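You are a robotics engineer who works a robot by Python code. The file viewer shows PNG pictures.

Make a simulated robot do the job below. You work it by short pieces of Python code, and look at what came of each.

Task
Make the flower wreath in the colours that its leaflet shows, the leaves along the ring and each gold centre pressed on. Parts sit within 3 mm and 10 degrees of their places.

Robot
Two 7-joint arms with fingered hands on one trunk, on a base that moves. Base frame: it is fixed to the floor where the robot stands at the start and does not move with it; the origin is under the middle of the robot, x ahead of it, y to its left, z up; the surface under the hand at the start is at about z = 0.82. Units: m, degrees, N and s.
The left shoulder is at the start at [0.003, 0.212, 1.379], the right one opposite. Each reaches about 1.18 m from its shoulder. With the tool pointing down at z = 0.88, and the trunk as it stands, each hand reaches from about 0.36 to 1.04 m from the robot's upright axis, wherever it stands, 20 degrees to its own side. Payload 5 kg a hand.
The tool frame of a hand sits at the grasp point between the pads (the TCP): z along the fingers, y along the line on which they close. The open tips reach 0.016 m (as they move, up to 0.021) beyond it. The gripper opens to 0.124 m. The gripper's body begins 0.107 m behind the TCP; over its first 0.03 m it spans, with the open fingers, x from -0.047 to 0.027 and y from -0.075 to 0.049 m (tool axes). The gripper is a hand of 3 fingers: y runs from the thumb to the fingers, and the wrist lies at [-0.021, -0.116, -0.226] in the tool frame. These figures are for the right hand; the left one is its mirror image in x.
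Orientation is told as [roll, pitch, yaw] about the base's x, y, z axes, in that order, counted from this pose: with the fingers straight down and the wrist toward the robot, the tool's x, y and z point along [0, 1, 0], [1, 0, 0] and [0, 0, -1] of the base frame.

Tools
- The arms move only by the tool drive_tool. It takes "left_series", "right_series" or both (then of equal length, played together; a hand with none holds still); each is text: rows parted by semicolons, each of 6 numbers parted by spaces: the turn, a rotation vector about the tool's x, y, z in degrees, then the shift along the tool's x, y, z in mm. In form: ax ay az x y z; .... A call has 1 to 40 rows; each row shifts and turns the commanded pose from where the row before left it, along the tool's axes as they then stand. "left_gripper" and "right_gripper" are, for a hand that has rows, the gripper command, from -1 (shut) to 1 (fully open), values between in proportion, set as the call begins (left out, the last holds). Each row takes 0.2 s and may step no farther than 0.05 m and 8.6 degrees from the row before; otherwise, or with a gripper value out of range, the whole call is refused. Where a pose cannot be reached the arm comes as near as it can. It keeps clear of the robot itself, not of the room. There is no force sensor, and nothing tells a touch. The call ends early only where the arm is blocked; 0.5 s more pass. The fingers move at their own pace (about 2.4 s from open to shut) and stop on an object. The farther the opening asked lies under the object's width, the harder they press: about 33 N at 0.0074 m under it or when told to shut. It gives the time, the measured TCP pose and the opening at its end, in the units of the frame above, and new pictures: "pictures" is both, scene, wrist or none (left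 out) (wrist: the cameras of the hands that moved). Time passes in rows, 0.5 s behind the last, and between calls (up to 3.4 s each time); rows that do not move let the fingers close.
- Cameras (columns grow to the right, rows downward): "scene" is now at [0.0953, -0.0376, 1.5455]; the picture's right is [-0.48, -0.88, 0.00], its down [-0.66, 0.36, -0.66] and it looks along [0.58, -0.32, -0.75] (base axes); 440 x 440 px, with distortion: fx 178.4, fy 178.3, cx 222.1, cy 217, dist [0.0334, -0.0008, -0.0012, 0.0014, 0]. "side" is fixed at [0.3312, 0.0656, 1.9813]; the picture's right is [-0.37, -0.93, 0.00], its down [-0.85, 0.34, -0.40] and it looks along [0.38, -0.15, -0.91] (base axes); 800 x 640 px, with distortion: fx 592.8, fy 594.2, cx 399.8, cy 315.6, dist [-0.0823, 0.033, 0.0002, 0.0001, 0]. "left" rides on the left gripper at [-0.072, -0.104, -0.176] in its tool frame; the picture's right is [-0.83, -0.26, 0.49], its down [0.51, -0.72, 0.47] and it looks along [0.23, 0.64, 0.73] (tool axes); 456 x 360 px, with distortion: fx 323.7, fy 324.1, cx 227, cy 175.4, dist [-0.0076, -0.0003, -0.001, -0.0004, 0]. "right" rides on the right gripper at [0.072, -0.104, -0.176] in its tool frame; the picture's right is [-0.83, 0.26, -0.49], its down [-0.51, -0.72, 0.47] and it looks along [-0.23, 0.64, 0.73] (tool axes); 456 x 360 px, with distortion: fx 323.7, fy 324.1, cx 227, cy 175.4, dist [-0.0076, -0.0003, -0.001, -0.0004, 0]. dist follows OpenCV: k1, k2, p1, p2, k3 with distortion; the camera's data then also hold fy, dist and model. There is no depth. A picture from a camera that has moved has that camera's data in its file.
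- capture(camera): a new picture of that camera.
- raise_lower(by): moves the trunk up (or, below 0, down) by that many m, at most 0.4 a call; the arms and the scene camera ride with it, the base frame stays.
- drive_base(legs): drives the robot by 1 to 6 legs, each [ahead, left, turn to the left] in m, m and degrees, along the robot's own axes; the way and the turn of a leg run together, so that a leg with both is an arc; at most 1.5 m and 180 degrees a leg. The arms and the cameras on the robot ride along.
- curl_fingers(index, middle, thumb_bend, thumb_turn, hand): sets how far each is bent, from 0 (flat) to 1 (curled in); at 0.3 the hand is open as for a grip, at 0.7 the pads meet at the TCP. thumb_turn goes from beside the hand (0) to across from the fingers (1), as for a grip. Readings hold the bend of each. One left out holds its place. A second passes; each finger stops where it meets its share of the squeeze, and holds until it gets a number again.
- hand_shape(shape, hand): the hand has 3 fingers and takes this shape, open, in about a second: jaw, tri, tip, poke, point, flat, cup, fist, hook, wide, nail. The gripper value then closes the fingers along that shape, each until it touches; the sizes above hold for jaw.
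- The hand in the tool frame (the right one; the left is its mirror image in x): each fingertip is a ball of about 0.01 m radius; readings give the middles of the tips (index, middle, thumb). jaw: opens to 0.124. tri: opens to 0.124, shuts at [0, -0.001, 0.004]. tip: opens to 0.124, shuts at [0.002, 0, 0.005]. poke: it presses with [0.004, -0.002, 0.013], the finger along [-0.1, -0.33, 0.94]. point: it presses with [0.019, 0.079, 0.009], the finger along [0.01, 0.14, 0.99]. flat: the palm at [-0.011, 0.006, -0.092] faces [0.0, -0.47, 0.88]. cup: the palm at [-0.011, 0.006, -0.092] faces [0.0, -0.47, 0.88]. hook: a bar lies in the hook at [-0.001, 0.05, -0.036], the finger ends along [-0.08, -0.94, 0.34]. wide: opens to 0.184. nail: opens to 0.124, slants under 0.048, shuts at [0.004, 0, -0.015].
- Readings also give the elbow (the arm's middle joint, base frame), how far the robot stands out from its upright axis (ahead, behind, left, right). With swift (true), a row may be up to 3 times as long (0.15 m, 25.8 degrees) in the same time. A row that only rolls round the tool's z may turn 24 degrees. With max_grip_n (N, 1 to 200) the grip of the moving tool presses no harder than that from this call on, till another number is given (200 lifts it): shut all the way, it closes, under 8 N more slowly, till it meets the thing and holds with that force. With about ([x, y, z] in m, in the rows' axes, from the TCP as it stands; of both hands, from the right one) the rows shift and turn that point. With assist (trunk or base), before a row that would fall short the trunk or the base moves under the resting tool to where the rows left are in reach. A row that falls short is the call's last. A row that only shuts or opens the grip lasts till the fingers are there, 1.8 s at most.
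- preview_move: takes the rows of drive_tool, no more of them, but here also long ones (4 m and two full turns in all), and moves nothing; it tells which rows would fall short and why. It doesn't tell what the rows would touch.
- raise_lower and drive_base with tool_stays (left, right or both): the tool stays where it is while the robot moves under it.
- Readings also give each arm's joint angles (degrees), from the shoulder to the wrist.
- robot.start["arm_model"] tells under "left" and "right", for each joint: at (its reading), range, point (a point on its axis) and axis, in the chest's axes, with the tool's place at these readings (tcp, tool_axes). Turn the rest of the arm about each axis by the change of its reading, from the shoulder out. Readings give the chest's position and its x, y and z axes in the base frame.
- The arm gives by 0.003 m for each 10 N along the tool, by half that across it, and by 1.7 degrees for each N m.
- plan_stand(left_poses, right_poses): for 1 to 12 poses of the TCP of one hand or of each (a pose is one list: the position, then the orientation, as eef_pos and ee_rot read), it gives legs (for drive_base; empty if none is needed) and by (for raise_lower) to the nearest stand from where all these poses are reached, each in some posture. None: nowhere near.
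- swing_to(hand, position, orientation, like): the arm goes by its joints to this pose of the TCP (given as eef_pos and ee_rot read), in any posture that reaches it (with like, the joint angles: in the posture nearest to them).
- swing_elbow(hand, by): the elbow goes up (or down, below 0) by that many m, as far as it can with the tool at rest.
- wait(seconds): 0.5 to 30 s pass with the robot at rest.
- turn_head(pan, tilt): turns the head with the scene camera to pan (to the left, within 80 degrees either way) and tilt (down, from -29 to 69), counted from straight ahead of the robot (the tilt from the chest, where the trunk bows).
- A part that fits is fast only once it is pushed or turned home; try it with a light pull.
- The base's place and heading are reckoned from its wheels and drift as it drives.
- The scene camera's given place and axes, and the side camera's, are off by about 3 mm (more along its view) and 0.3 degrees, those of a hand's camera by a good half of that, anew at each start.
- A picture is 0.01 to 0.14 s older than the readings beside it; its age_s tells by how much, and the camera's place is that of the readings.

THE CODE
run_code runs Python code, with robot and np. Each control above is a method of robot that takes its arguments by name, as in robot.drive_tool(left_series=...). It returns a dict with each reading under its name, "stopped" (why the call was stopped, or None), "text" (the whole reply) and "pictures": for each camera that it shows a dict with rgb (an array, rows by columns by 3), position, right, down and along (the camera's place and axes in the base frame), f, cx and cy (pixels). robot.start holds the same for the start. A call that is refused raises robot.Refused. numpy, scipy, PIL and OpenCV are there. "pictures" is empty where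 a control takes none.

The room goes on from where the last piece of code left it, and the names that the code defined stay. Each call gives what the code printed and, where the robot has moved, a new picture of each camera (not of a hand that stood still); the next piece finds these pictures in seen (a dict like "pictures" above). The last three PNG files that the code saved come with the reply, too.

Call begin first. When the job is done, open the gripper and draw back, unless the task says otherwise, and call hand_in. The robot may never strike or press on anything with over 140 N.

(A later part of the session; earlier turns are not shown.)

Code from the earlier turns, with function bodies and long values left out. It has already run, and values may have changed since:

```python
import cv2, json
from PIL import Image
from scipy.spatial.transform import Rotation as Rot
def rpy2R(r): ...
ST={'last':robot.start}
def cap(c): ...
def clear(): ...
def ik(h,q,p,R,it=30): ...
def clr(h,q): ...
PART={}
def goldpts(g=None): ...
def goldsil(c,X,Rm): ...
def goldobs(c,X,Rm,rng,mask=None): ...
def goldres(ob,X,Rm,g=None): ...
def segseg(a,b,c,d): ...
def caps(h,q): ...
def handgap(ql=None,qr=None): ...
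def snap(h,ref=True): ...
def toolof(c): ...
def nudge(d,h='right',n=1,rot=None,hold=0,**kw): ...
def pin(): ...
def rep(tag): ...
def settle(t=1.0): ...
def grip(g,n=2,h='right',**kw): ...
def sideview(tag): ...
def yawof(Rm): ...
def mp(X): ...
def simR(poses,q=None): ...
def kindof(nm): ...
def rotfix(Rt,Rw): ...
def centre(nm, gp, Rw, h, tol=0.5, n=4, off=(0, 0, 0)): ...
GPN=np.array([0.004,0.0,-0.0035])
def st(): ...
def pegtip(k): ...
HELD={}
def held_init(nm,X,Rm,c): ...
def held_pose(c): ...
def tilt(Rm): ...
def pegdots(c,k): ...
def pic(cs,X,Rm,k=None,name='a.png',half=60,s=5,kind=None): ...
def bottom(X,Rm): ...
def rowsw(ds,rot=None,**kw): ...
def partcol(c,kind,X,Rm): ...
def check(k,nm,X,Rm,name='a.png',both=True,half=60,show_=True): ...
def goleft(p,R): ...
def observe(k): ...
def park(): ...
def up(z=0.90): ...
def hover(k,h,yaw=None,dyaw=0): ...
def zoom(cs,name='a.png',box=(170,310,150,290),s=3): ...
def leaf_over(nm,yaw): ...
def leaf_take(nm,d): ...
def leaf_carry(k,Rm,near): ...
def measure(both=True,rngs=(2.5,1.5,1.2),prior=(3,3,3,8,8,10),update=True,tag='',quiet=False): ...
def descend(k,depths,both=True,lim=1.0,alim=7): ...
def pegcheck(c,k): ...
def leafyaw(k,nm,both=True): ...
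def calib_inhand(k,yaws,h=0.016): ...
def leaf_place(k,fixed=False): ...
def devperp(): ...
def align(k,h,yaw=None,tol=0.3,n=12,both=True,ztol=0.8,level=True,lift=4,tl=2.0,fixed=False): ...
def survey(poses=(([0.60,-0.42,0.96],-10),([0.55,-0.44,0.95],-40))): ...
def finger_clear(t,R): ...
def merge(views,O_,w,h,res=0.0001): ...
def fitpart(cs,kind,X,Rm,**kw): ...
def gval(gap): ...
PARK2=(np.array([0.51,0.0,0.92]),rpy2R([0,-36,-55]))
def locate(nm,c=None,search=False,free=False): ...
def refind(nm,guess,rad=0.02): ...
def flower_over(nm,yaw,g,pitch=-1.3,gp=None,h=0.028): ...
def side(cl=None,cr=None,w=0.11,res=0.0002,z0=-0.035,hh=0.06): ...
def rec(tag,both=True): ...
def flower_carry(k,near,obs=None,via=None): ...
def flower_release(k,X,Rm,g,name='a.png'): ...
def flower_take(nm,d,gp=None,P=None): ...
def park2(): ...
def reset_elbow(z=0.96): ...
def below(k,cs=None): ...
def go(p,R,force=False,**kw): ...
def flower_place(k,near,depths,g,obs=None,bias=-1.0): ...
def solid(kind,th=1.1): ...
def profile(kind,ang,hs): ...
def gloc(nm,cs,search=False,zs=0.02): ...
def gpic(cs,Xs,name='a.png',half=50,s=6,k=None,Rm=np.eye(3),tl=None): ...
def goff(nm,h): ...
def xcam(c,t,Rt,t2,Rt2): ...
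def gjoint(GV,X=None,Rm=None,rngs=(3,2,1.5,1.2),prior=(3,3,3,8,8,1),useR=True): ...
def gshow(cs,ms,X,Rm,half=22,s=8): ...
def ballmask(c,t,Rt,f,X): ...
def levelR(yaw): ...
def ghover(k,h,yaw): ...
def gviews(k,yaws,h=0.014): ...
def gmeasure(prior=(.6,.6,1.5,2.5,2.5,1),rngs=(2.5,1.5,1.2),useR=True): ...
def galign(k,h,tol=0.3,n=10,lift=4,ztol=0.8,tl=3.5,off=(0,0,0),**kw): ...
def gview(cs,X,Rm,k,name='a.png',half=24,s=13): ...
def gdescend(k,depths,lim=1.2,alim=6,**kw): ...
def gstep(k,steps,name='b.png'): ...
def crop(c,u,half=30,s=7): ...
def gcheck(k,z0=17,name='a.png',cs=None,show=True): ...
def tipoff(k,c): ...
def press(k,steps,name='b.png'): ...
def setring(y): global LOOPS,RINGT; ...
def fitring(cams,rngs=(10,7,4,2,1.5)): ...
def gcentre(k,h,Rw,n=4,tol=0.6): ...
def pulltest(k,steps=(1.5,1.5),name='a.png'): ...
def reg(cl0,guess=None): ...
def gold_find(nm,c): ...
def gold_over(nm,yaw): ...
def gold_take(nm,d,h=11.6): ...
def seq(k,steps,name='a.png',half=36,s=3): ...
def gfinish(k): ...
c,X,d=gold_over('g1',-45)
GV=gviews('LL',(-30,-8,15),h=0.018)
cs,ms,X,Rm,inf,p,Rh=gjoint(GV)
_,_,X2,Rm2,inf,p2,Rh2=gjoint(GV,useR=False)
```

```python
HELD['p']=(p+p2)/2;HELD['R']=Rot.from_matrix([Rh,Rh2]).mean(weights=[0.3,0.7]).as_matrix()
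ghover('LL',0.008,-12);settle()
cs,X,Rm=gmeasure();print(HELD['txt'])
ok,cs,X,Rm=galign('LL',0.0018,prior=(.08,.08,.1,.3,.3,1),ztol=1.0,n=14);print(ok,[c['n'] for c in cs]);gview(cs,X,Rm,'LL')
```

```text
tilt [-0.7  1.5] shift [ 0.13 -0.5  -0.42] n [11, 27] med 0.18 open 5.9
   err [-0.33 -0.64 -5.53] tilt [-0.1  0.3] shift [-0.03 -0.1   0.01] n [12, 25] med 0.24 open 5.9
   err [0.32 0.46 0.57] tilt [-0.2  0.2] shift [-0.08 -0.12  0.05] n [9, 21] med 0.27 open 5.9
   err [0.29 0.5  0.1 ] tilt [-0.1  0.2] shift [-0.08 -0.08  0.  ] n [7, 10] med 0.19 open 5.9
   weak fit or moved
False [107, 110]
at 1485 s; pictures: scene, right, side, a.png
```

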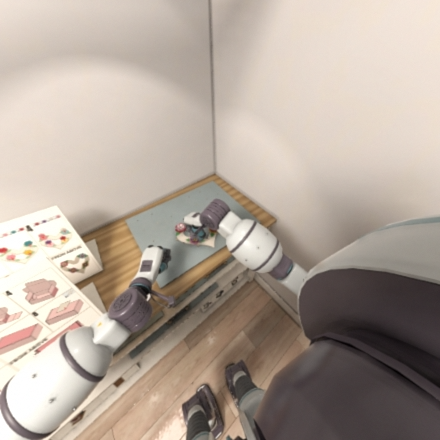

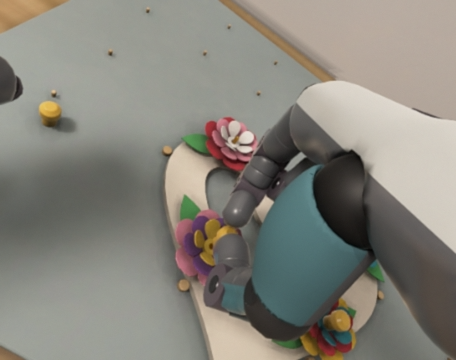

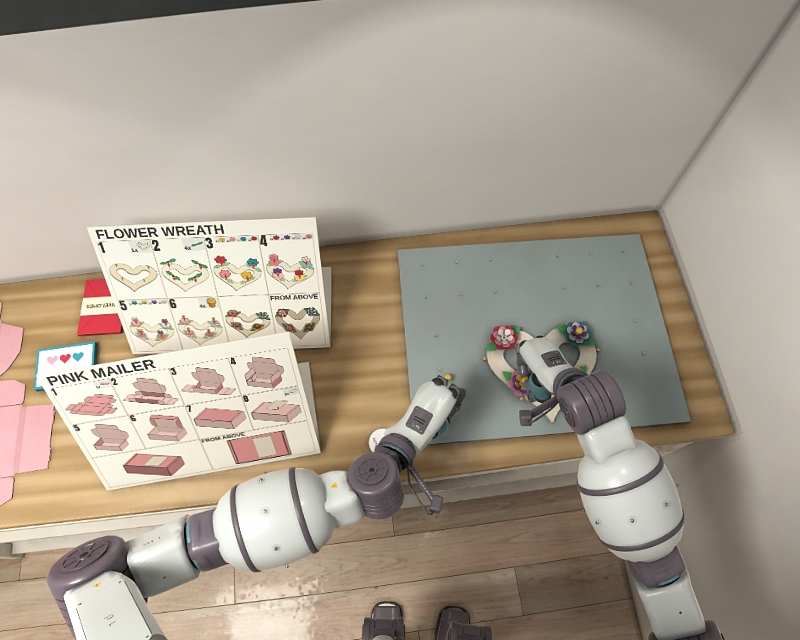

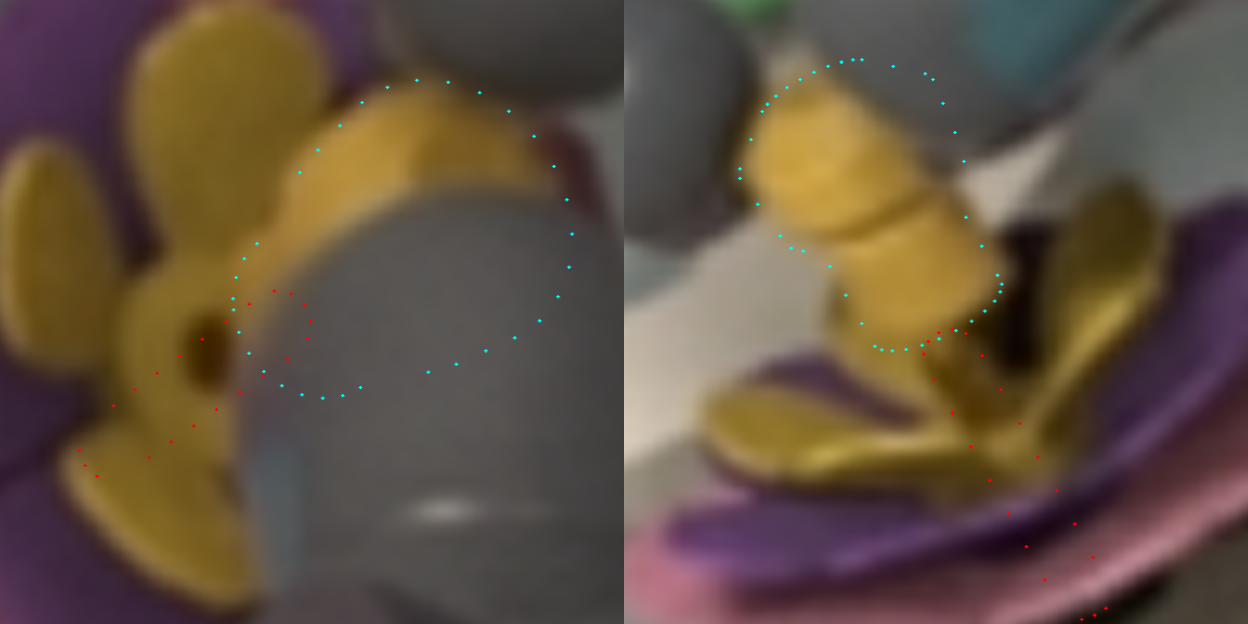

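```python
def galign2(k,h,off=(0,0,0),tol=0.3,n=14,lift=4):
    for i in range(n):
        c=snap('right');X,Rm=held_pose(c);d=(pegtip(k)+[0,0,h]-X)*1000+off;print('   err',d.round(2),c['n'],ST['last']['right_opening'])
        if np.hypot(*d[:2])<tol+0.015*i and abs(d[2])<1.0: return True,[c,snap('left')],X,Rm
        if i==n-1: break
        d=d*np.where(np.abs(d)>1.0,1.0,0.7);dn=-lift+min(d[2],0)
        rowsw([[d[0],d[1],lift+max(d[2],0)],[0,0,0],[0,0,0]]+[[0,0,dn/3]]*3);settle(1.0)
    return False,[c,snap('left')],X,Rm
ok,cs,X,Rm=galign2('LL',0.0018,off=(0.35,0,0));print(ok);gview(cs,X,Rm,'LL')
```

```text
err [0.55 0.43 0.08] 113 0.0059
   err [-0.3  -0.13 -0.7 ] 109 0.0059
   err [-0.2  -0.08  0.51] 103 0.0059
True
at 1490 s; pictures: scene, side, a.png
```

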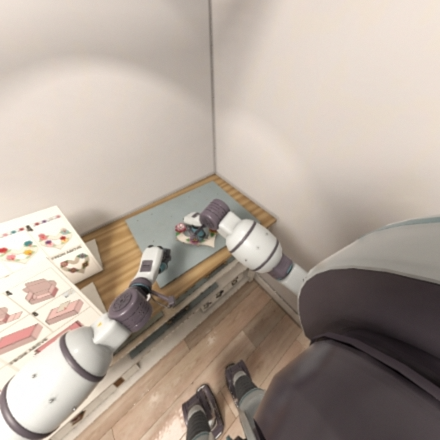

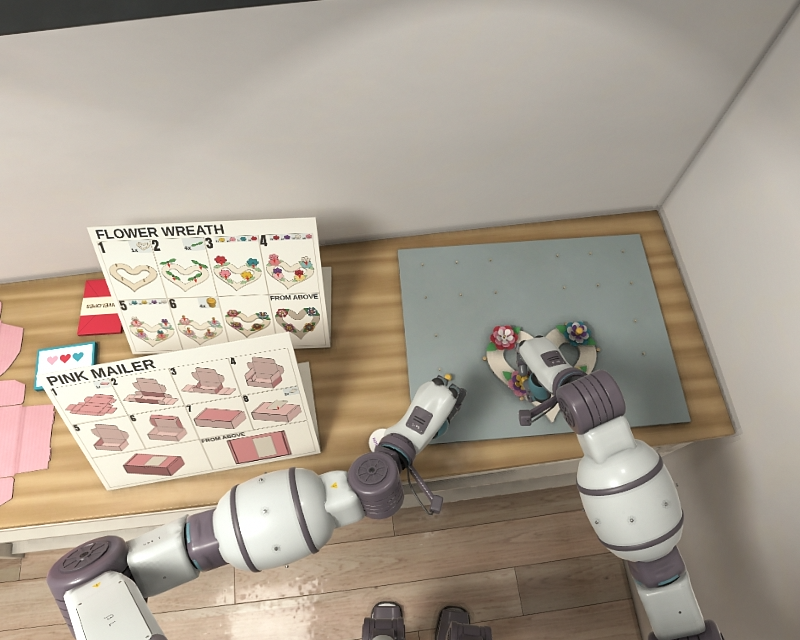

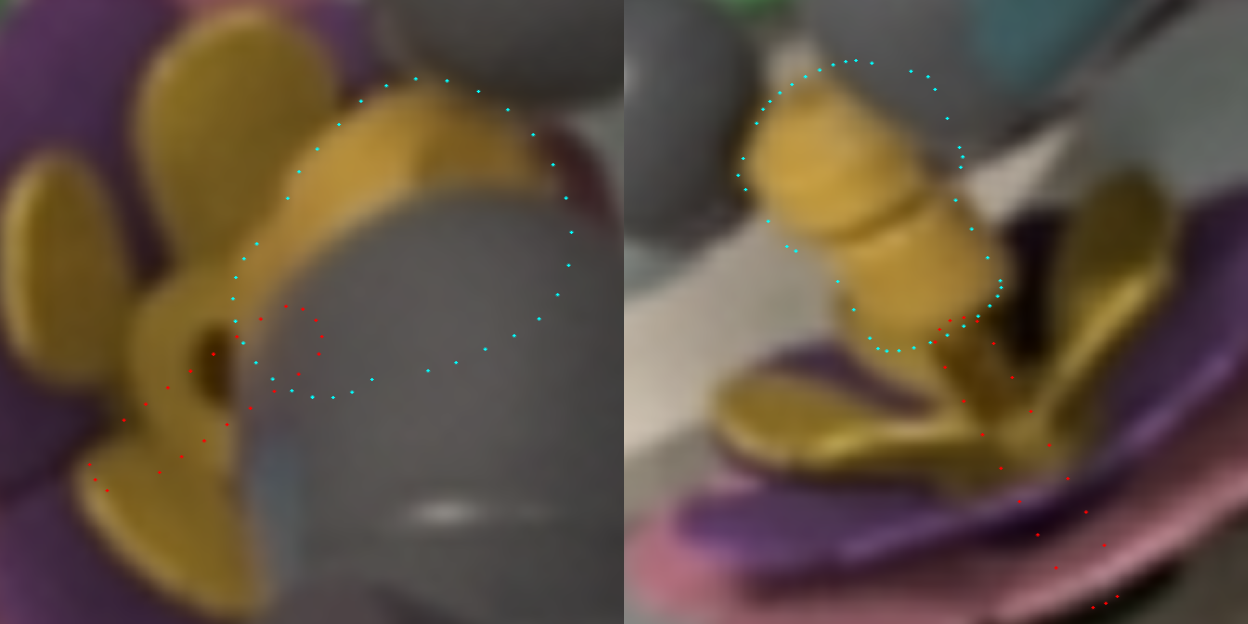

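```python
cs=gstep('LL',[0,2,1.5,1.5])
```

```text
step [0, 0, 0] by tool [0.55 0.07 1.28] tcp z 0.8663 open 0.0059 [[6.6, 13.3, -14.6], [2.9, -14.6, -16.3]]
  step [0, 0, -2] by tool [ 0.36  0.04 -0.5 ] tcp z 0.8648 open 0.0059 [[6.6, 13.3, -14.6], [2.9, -14.6, -16.3]]
  step [0, 0, -1.5] by tool [ 0.6  -0.02 -2.68] tcp z 0.8627 open 0.0059 [[6.6, 13.3, -14.6], [2.9, -14.6, -16.3]]
  step [0, 0, -1.5] by tool [ 0.42 -0.06 -3.64] tcp z 0.8629 open 0.0059 [[6.6, 13.3, -14.6], [2.9, -14.6, -16.3]]
at 1494 s; pictures: scene, right, side, b.png
```

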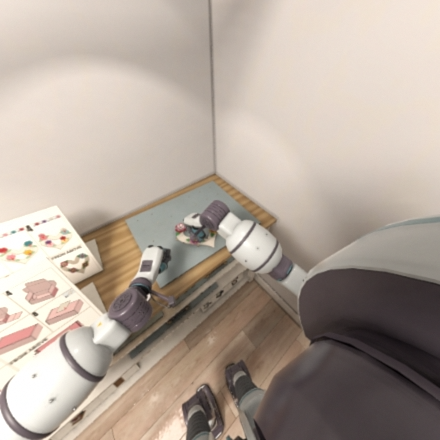

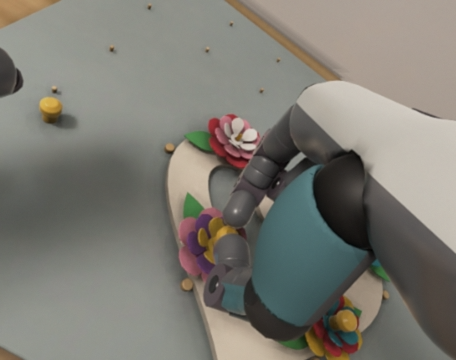

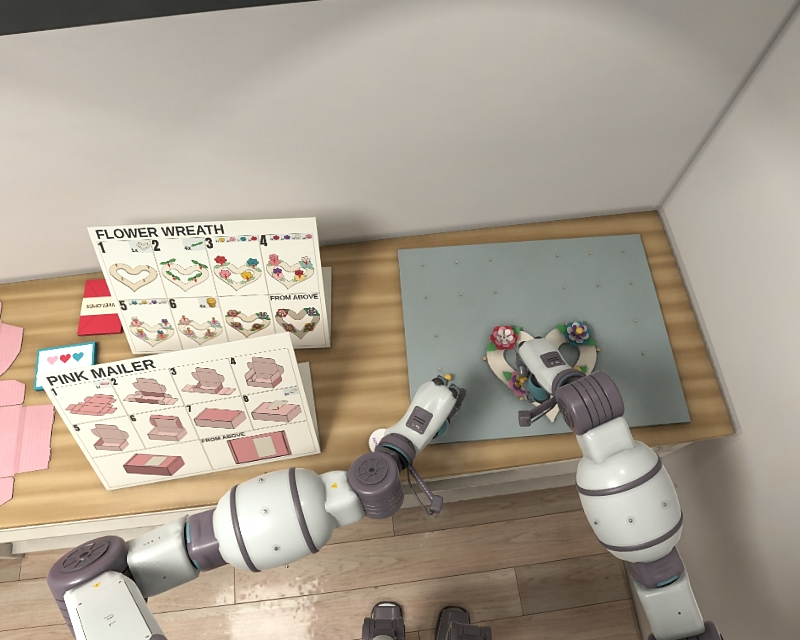

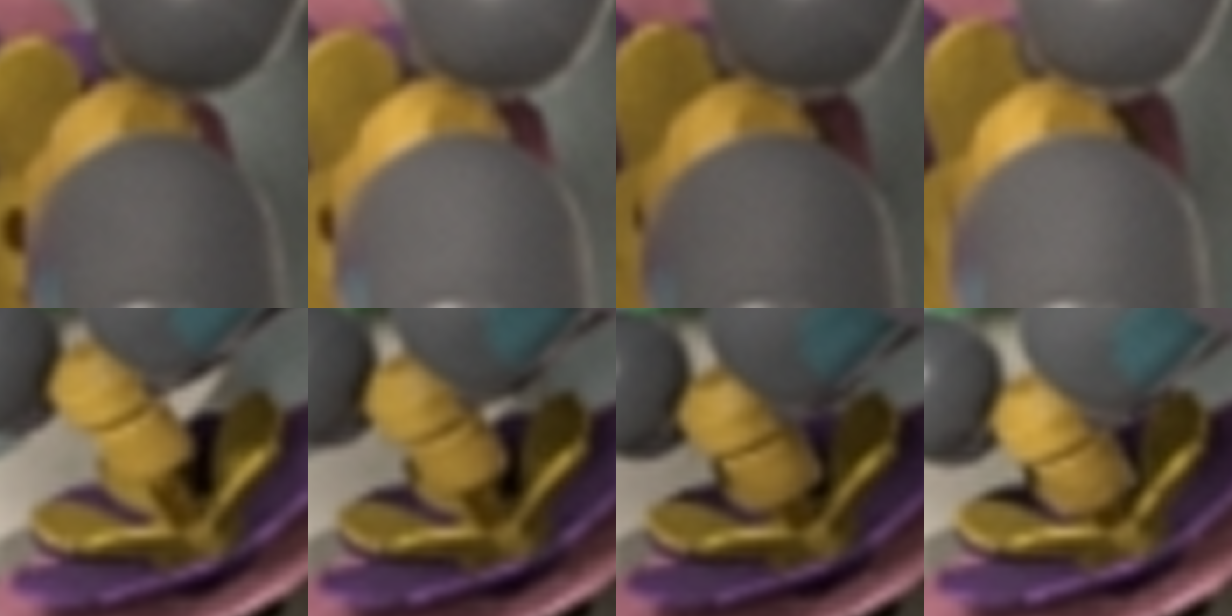

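```python
cl0=snap('left')
cs=gstep('LL',[1.5,1.2])
grip(-1,2,max_grip_n=8);settle(0.6)
seq('LL',[-1.5,-1.5,-1.5,-1.2],s=3)
```

```text
step [0, 0, -1.5] by tool [ 0.52  0.01 -4.54] tcp z 0.8614 open 0.0059 [[6.6, 13.3, -14.6], [2.9, -14.6, -16.3]]
  step [0, 0, -1.2] by tool [ 0.59 -0.01 -6.66] tcp z 0.8596 open 0.0059 [[6.6, 13.3, -14.6], [2.9, -14.6, -16.3]]
   [0, 0, -1.5] tool [ 0.9 -0.2  3.7] z 0.8577 open 0.0055 [[6.6, 13.3, -14.6], [3.1, -14.0, -15.9]] ring 106
   [0, 0, -1.5] tool [ 0.9 -0.2  3.9] z 0.8578 open 0.006 [[6.6, 13.3, -14.6], [3.4, -14.3, -16.3]] ring 109
   [0, 0, -1.5] tool [ 1.  -0.3  3.7] z 0.8577 open 0.0063 [[6.6, 13.3, -14.6], [3.4, -14.3, -16.3]] ring 108
   [0, 0, -1.2] tool [ 1.3 -0.3  3.4] z 0.8575 open 0.0064 [[6.6, 13.3, -14.6], [3.4, -14.3, -16.3]] ring 109
at 1503 s; pictures: scene, right, side, b.png, a.png
```

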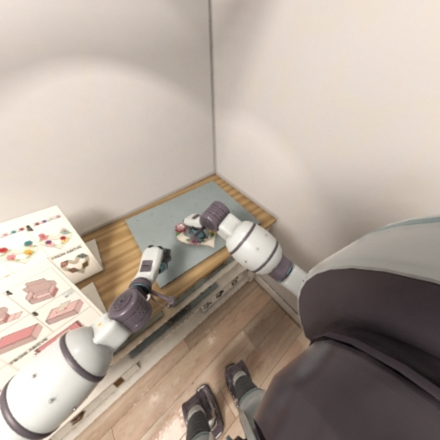

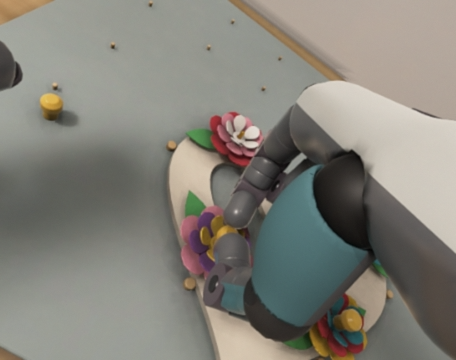

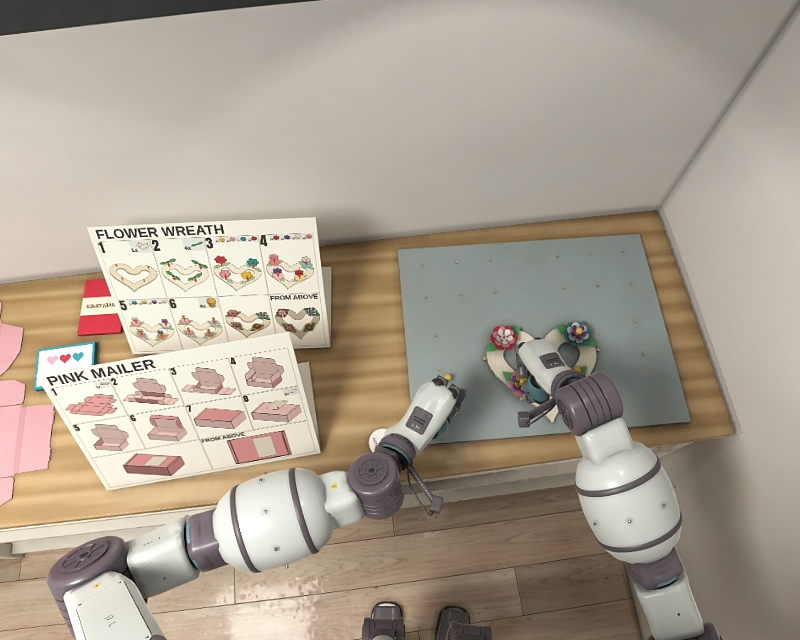

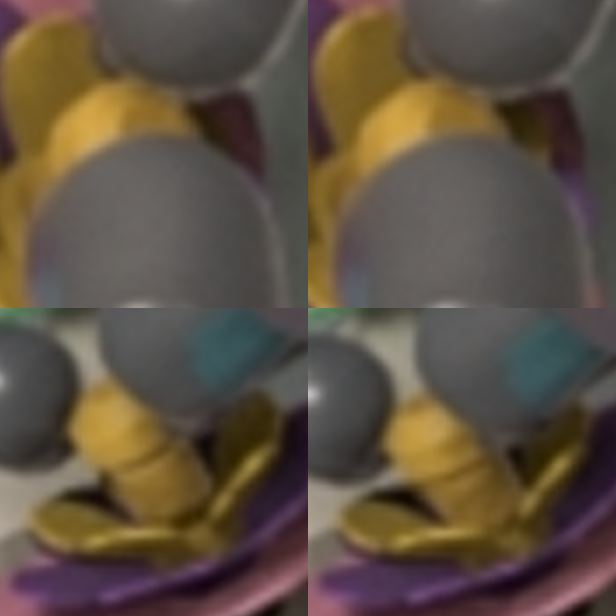

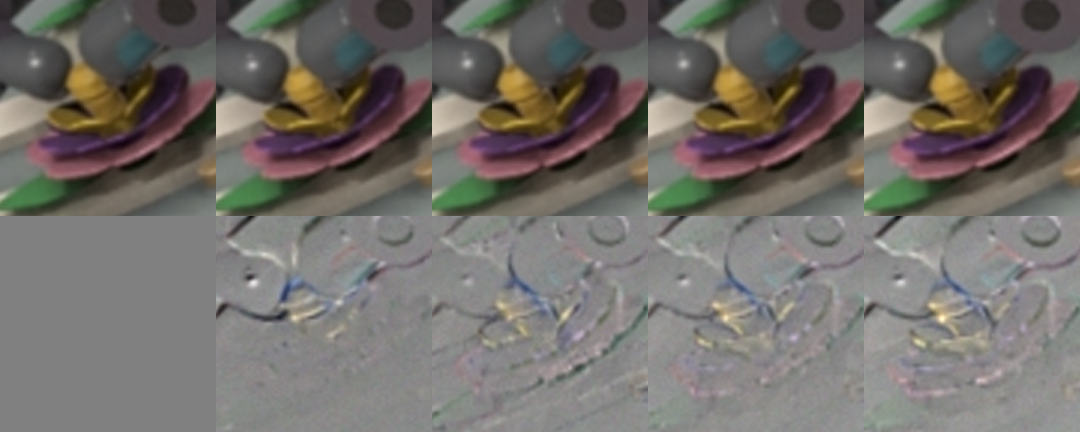

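```python
nudge([0,0,5.0],n=4);settle(0.6);grip(-1,2,max_grip_n=4);settle(0.6)
seq('LL',[2,2,-3.5],s=4)
```

```text
[0, 0, 2] tool [ 0.2 -0.6  5.4] z 0.8602 open 0.0054 [[5.7, 13.1, -14.3], [3.4, -14.3, -16.1]] ring 84
   [0, 0, 2] tool [ 1.3 -2.1  7.8] z 0.8622 open 0.0054 [[5.7, 13.1, -14.3], [3.4, -14.3, -16.1]] ring 81
   [0, 0, -3.5] tool [ 0.8 -0.4  4.6] z 0.8603 open 0.0055 [[5.7, 13.1, -14.3], [3.4, -14.3, -16.1]] ring 105
at 1511 s; pictures: scene, side, a.png
```

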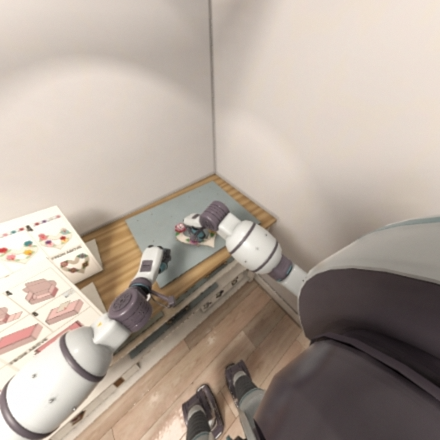

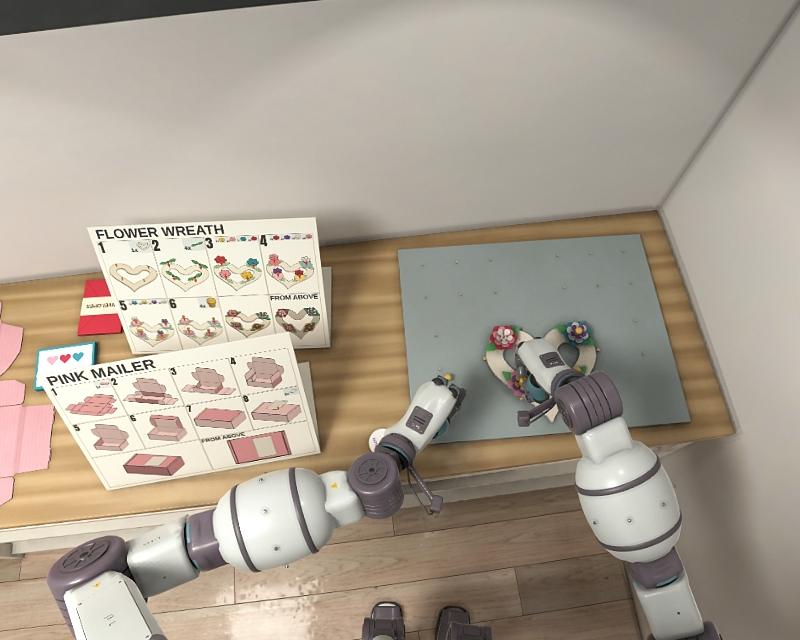

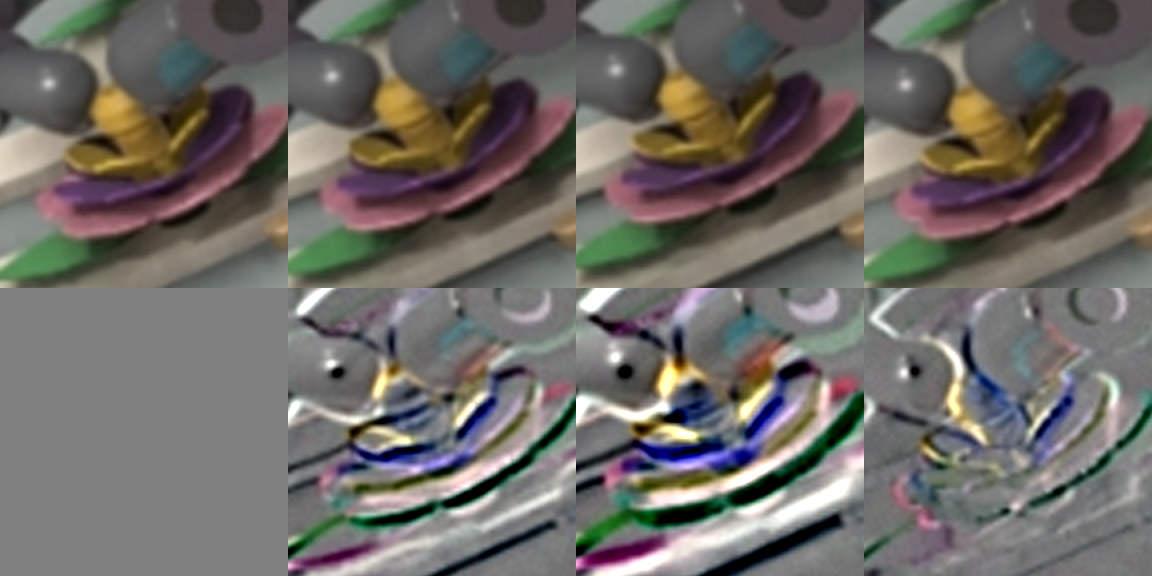

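```python
nudge([0,0,-0.7]);settle(0.6)
gfinish('LL')
```

```text
ring shift mm/deg [ 0.4   2.5  -0.84] [172] med 0.08
   [(131, array([ 0.72, -0.4 , -0.42,  0.02, -0.01,  0.11])), (158, array([-0.34,  0.61,  0.77, -0.01, -0.03,  0.1 ]))] {'UL': [1.3, 1.5], 'UR': [-0.9, 2.1], 'LL': [1.4, 3.0], 'LR': [-0.1, 3.4]}
  gold on LL xy [-0.1  -0.11] bottom over ring 16.34 tilt [1.6 0.8] [10, 36] 0.18 0.12
   leafD z 3.8 yaw error 0.7 [-0.5  0.8] [17, 18] 0.11
   L_pink z 7.9 yaw error 0.8 [-0.3  0.4] [42, 48] 0.13
   M_pur z 11.8 yaw error -0.1 [0.1 0.3] [36, 29] 0.15
   S_yel z 16.5 yaw error -0.7 [-0.5  0.1] [67, 41] 0.16
at 1517 s; pictures: scene, right, side, a.png
```

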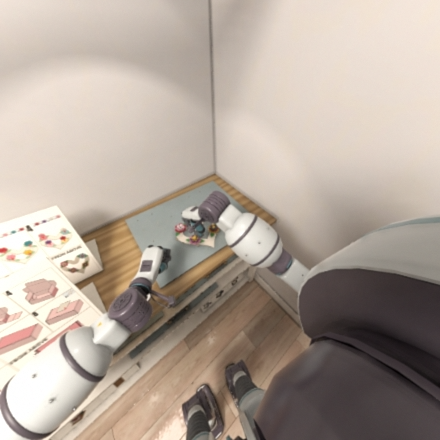

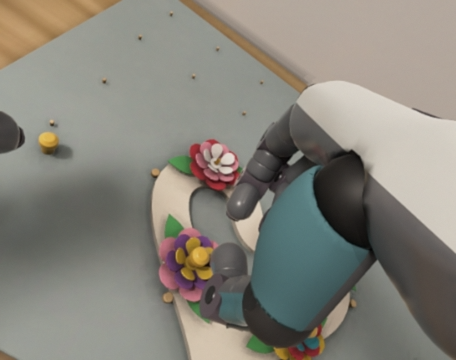

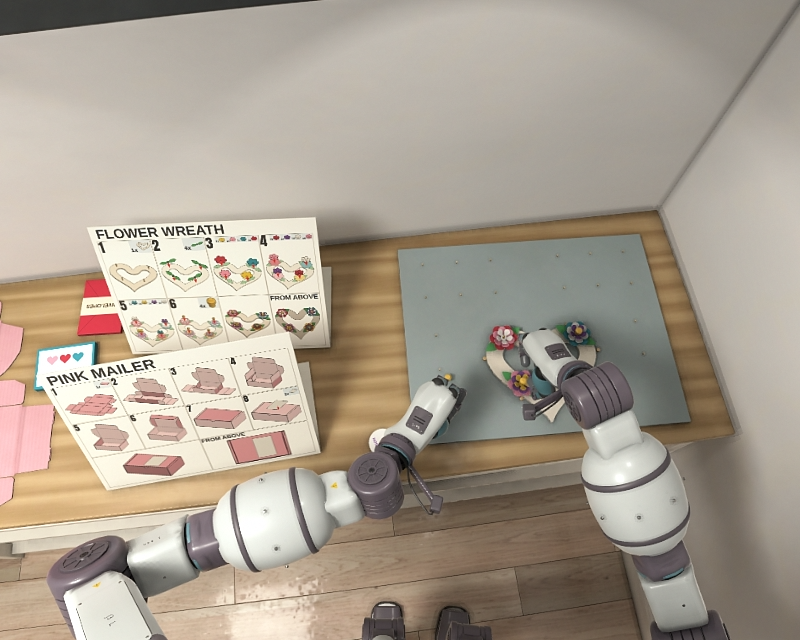

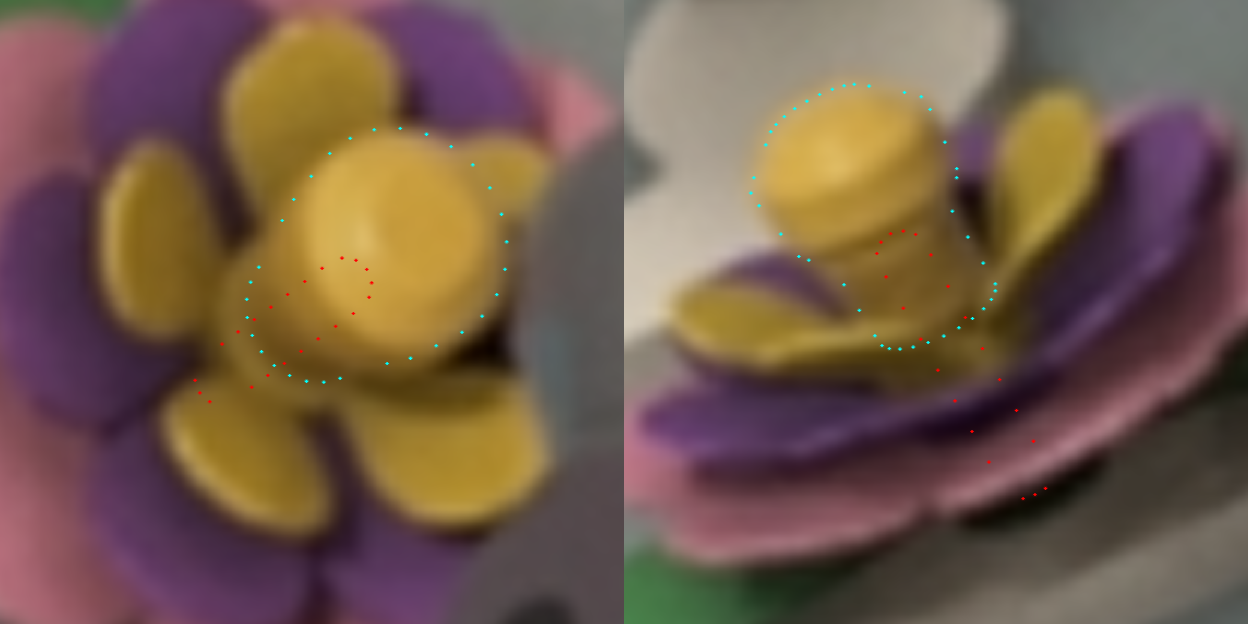

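```python
up(0.91);park2()
q0=np.array(ST['last']['right_joint angles']);ql0=np.array(ST['last']['left_joint angles'])
for y in (-35,-20,-5,10):
    Rw=rpy2R([0,-1.3,y]);qr=ik('right',q0,PART['g4']-Rw@GPN+[0,0,0.011],Rw)
    print(y,handgap(None,qr),clr('right',qr)['leaflet'],qr.round())
for dp in ([-0.04,0.02,0],[-0.06,0.04,0],[-0.08,0.02,0]):
    q=ik('left',ql0,PARK2[0]+dp,PARK2[1]);Rw=rpy2R([0,-1.3,-20]);qr=ik('right',q0,PART['g4']-Rw@GPN+[0,0,0.011],Rw)
    print(dp,handgap(q,qr),clr('left',q),q.round())
```

```text
parked [0.5091, -0.0002, 0.9191]
-35 0.035 0.128 [ 14.   6. -31. 110. -16. -85.  40.]
-20 0.039 0.159 [ 15.  10. -31. 111.  -4. -79.  28.]
-5 0.046 0.18 [ 17.  15. -31. 111.   9. -75.  16.]
10 0.067 0.18 [ 20.  19. -32. 109.  23. -71.   3.]
[-0.04, 0.02, 0] 0.076 {'leaflet': np.float64(0.112), 'elbow': array([0.41 , 0.647, 1.131]), 'ev': np.float64(0.728), 'eu': np.float64(0.238), 'wrist': array([0.358, 0.217, 1.034])} [  7.  63. -64. 141. -51. -44.  84.]
[-0.06, 0.04, 0] 0.096 {'leaflet': np.float64(0.119), 'elbow': array([0.4  , 0.662, 1.147]), 'ev': np.float64(0.74), 'eu': np.float64(0.224), 'wrist': array([0.338, 0.237, 1.034])} [  3.  65. -64. 142. -56. -44.  87.]
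[-0.08, 0.02, 0] 0.078 {'leaflet': np.float64(0.144), 'elbow': array([0.392, 0.646, 1.118]), 'ev': np.float64(0.723), 'eu': np.float64(0.22), 'wrist': array([0.318, 0.217, 1.034])} [  3.  61. -66. 142. -55. -46.  83.]
at 1520 s; pictures: scene, right, left, side
```

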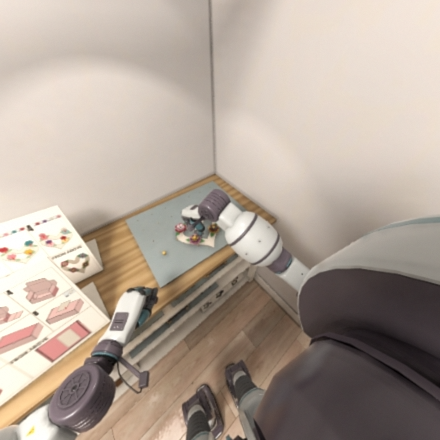

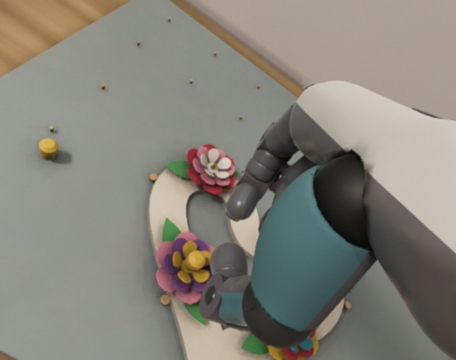

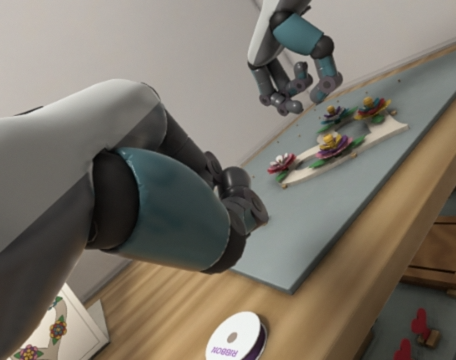

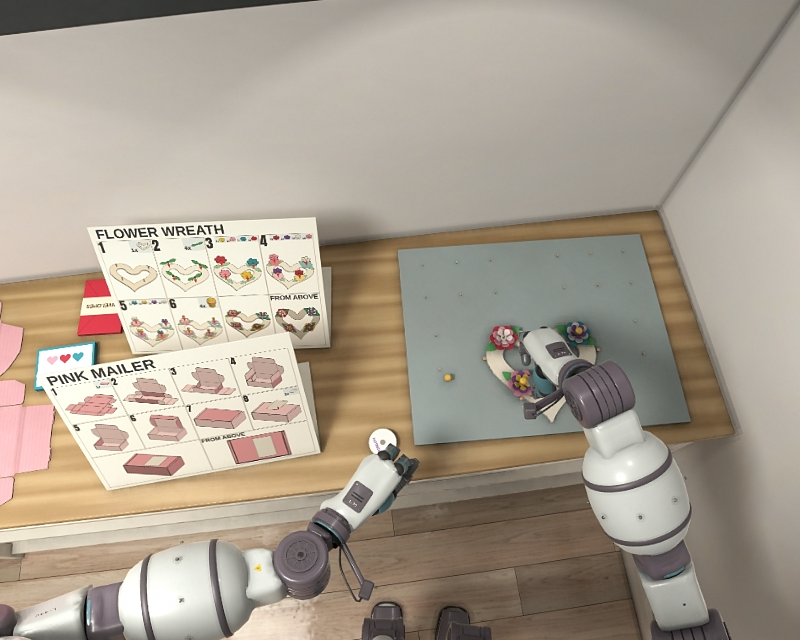

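```python
c,X,d=gold_over('g4',-5);print(clear(),handgap())
```

```text
blob [186.7 265. ] 226 expected [187.4 264.8]
   g4 [ 639.5793 -154.7027  828.    ] [43] 0.1 ring 72
  pos [0.6411, -0.1592, 0.8526] [-0.3, -1.4, -5.3] open 18.1 idx [  5.3  18.8 -14.4] thb [  3.2 -21.5 -15.9]
  to go [-1.83 -1.24 -0.09] [30] 0.1 ring 79
elbow v -0.216 z 0.927, wrist v -0.036 0.054
at 1524 s; pictures: scene, right, side, a.png
```

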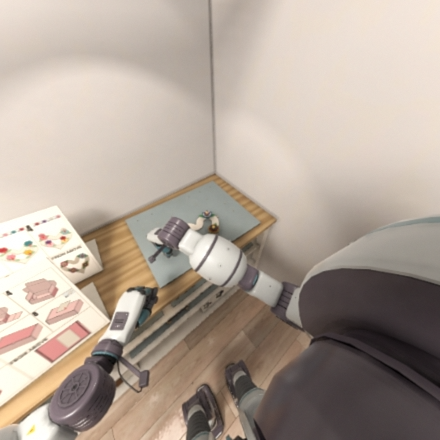

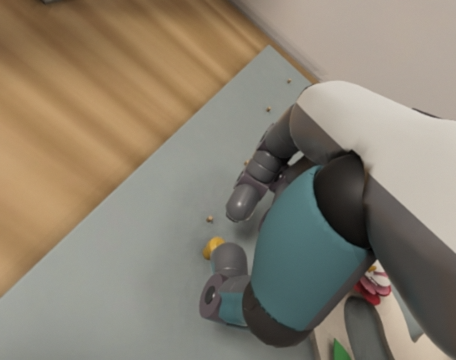

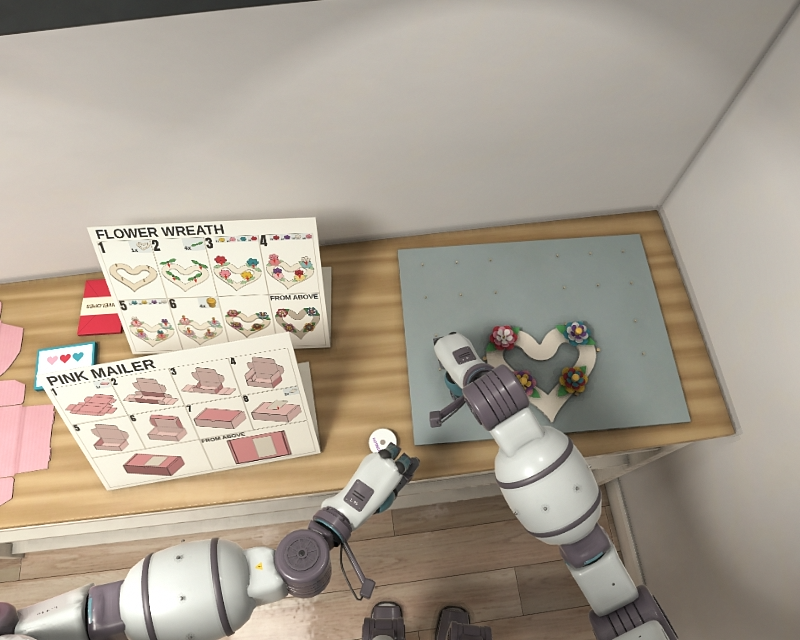

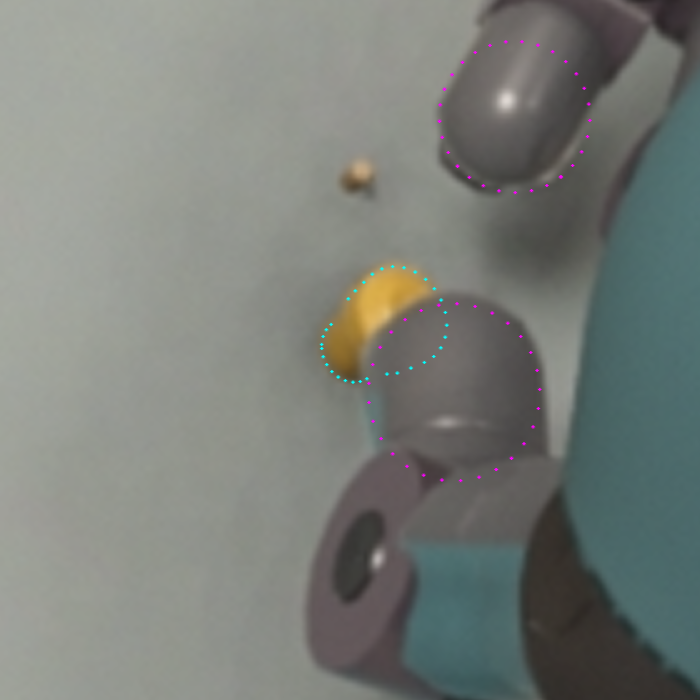

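```python
print(ST['last']['right_elbow'])
print(gold_take('g4',d),HELD['p'])
```

```text
[0.1064, -0.2505, 0.9269]
  to go [ 2.02 -0.25 -6.06] [37] 0.14 ring 58
  to go [-0.02  0.11 -0.09] [35] 0.22 ring 57
  pos [0.6399, -0.1606, 0.8347] [-0.3, -1.4, -5.3] open 6.2 idx [  6.3  12.1 -13.5] thb [  3.  -15.1 -16.2]
  pos [0.6399, -0.1598, 0.847] [-0.3, -1.4, -5.3] open 6.1 idx [  6.3  12.1 -13.5] thb [  3.  -15.1 -16.2]
True [ 0.0041 -0.0003  0.0082]
at 1534 s; pictures: scene, right, side, b.png
```

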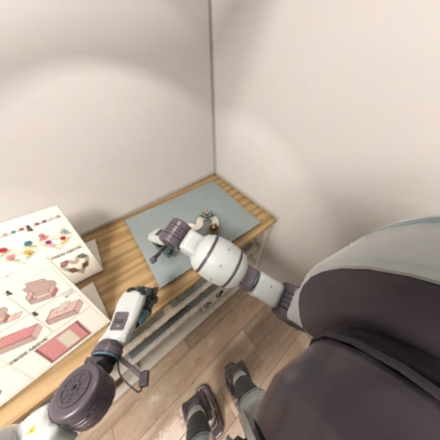

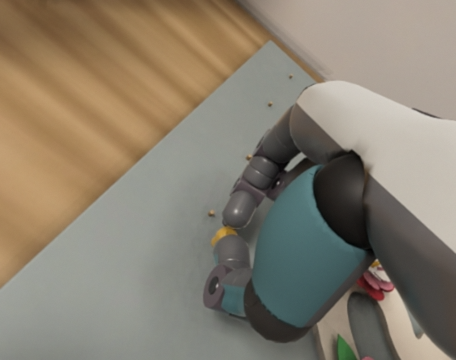

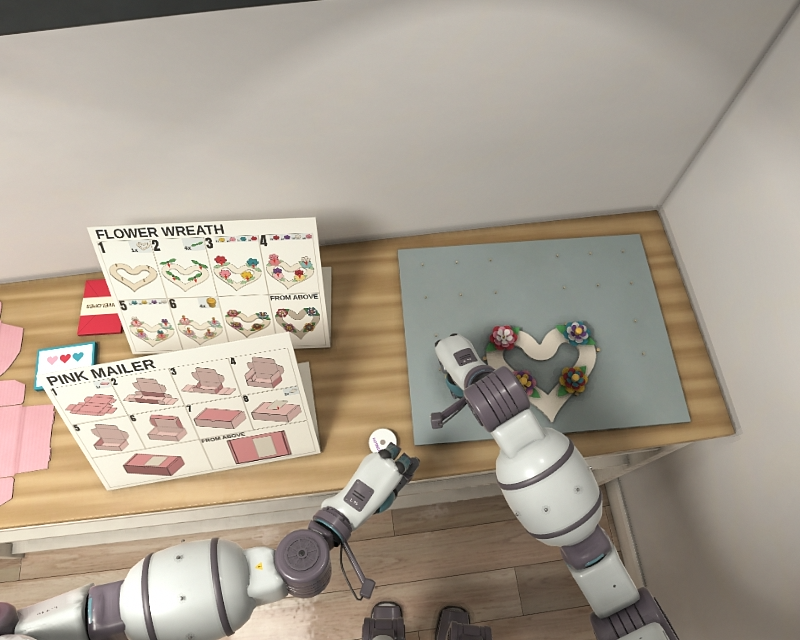

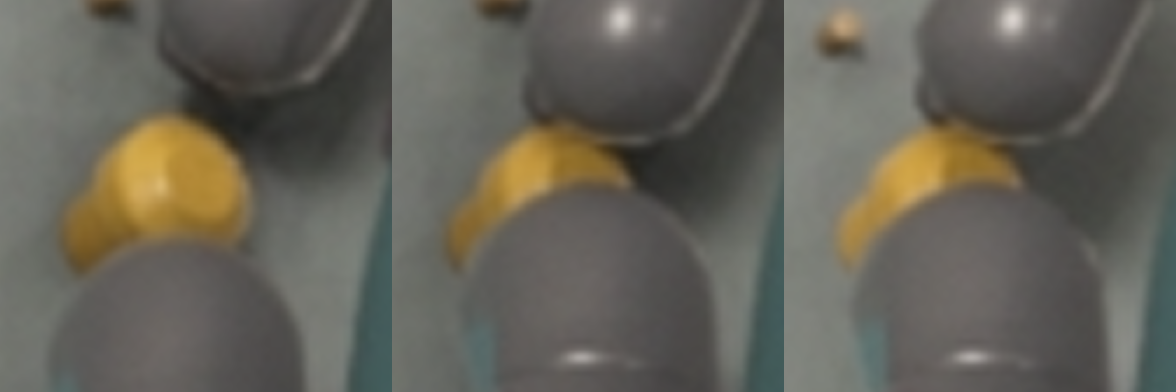

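```python
up(0.91)
hover('UL',0.045,yaw=-10);observe('UL')
GV=gviews('UL',(-22,-2,18),h=0.018)
cs,ms,X,Rm,inf,p,Rh=gjoint(GV);print(p*1000,tilt(Rm),inf)
_,_,X2,Rm2,inf,p2,Rh2=gjoint(GV,useR=False);print(p2*1000,tilt(Rm2),inf)
Image.fromarray(gshow(cs,ms,X,Rm)).save('a.png');st()
```

```text
left [0.6792, -0.1554, 0.8841] leaflet 0.064 gap 0.078
-22 [87, 82] 0.0002 0.06 elbow v -0.236 z 0.946, wrist v -0.128
-2 [83, 81] 0.0002 0.074 elbow v -0.281 z 0.965, wrist v -0.168
18 [77, 88] 0.0002 0.067 elbow v -0.320 z 0.991, wrist v -0.204
[ 4.1443 -0.2849  8.1892] [ 0.1511 -0.15  ] {'n': [0], 'med': 9, 'sd': None}
[ 4.1443 -0.2849  8.1892] [ 0.1511 -0.15  ] {'n': [0], 'med': 9, 'sd': None}
  pos [0.6754, -0.2959, 0.8834] [-0.1, -1.1, 18.4] open 0.2 idx [  6.9   5.9 -13.9] thb [  3.1  -9.9 -17.3]
at 1546 s; pictures: scene, right, left, side, a.png
```

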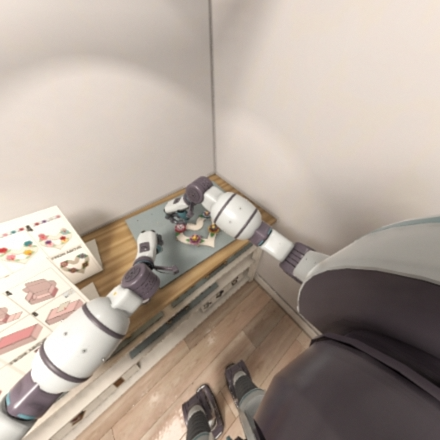

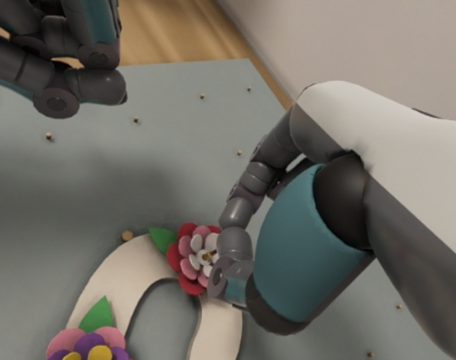

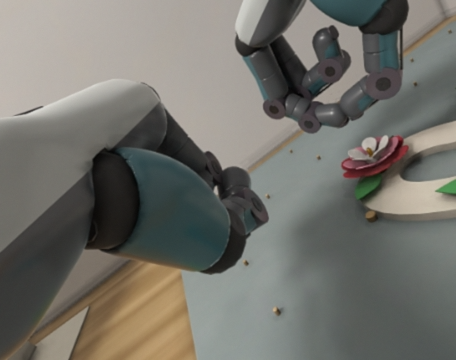

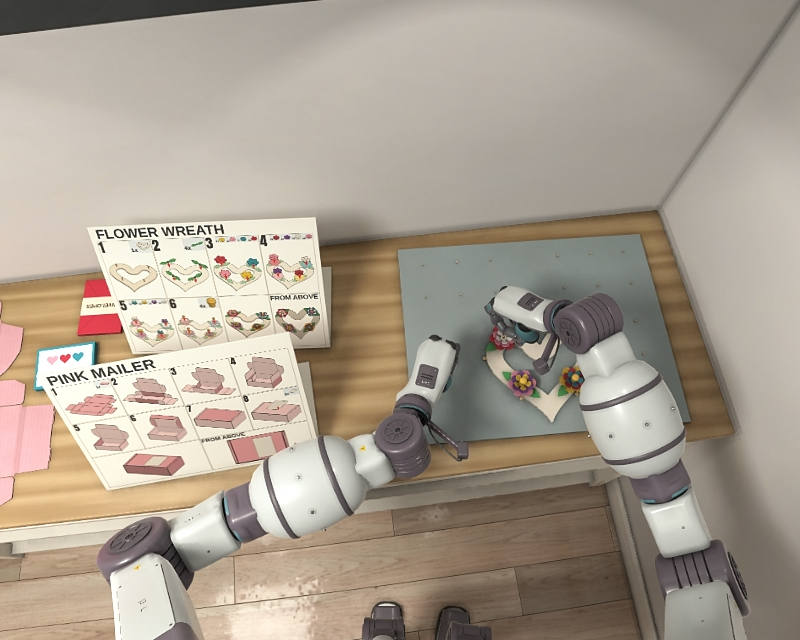

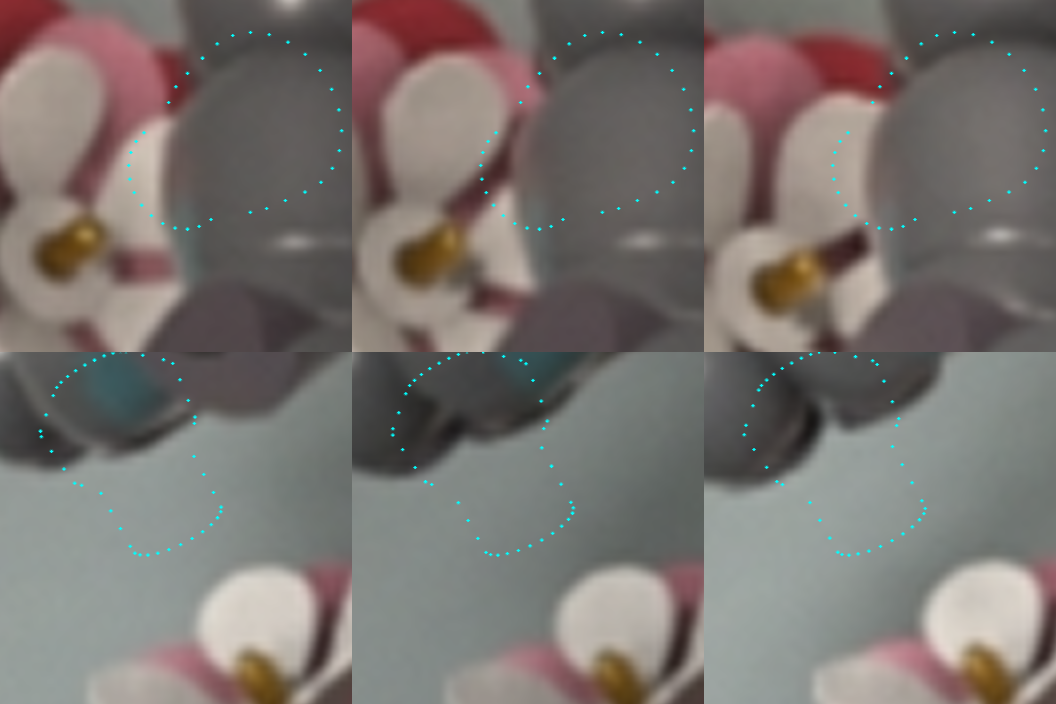

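```python
up(0.93);park2()
go([0.62,-0.36,0.98],-15);settle(0.8)
sv=cap('side');sc=cap('scene');print(sv['rgb'].shape)
Image.fromarray(cv2.resize(sv['rgb'][200:640,300:800],None,fx=2.4,fy=2.4,interpolation=cv2.INTER_CUBIC)).save('a.png')
Image.fromarray(cv2.resize(sc['rgb'][160:440,80:360],None,fx=3.5,fy=3.5,interpolation=cv2.INTER_CUBIC)).save('b.png')
```

```text
parked [0.5095, -0.0026, 0.9189]
(640, 800, 3)
at 1553 s; pictures: scene, right, left, side, a.png, b.png
```

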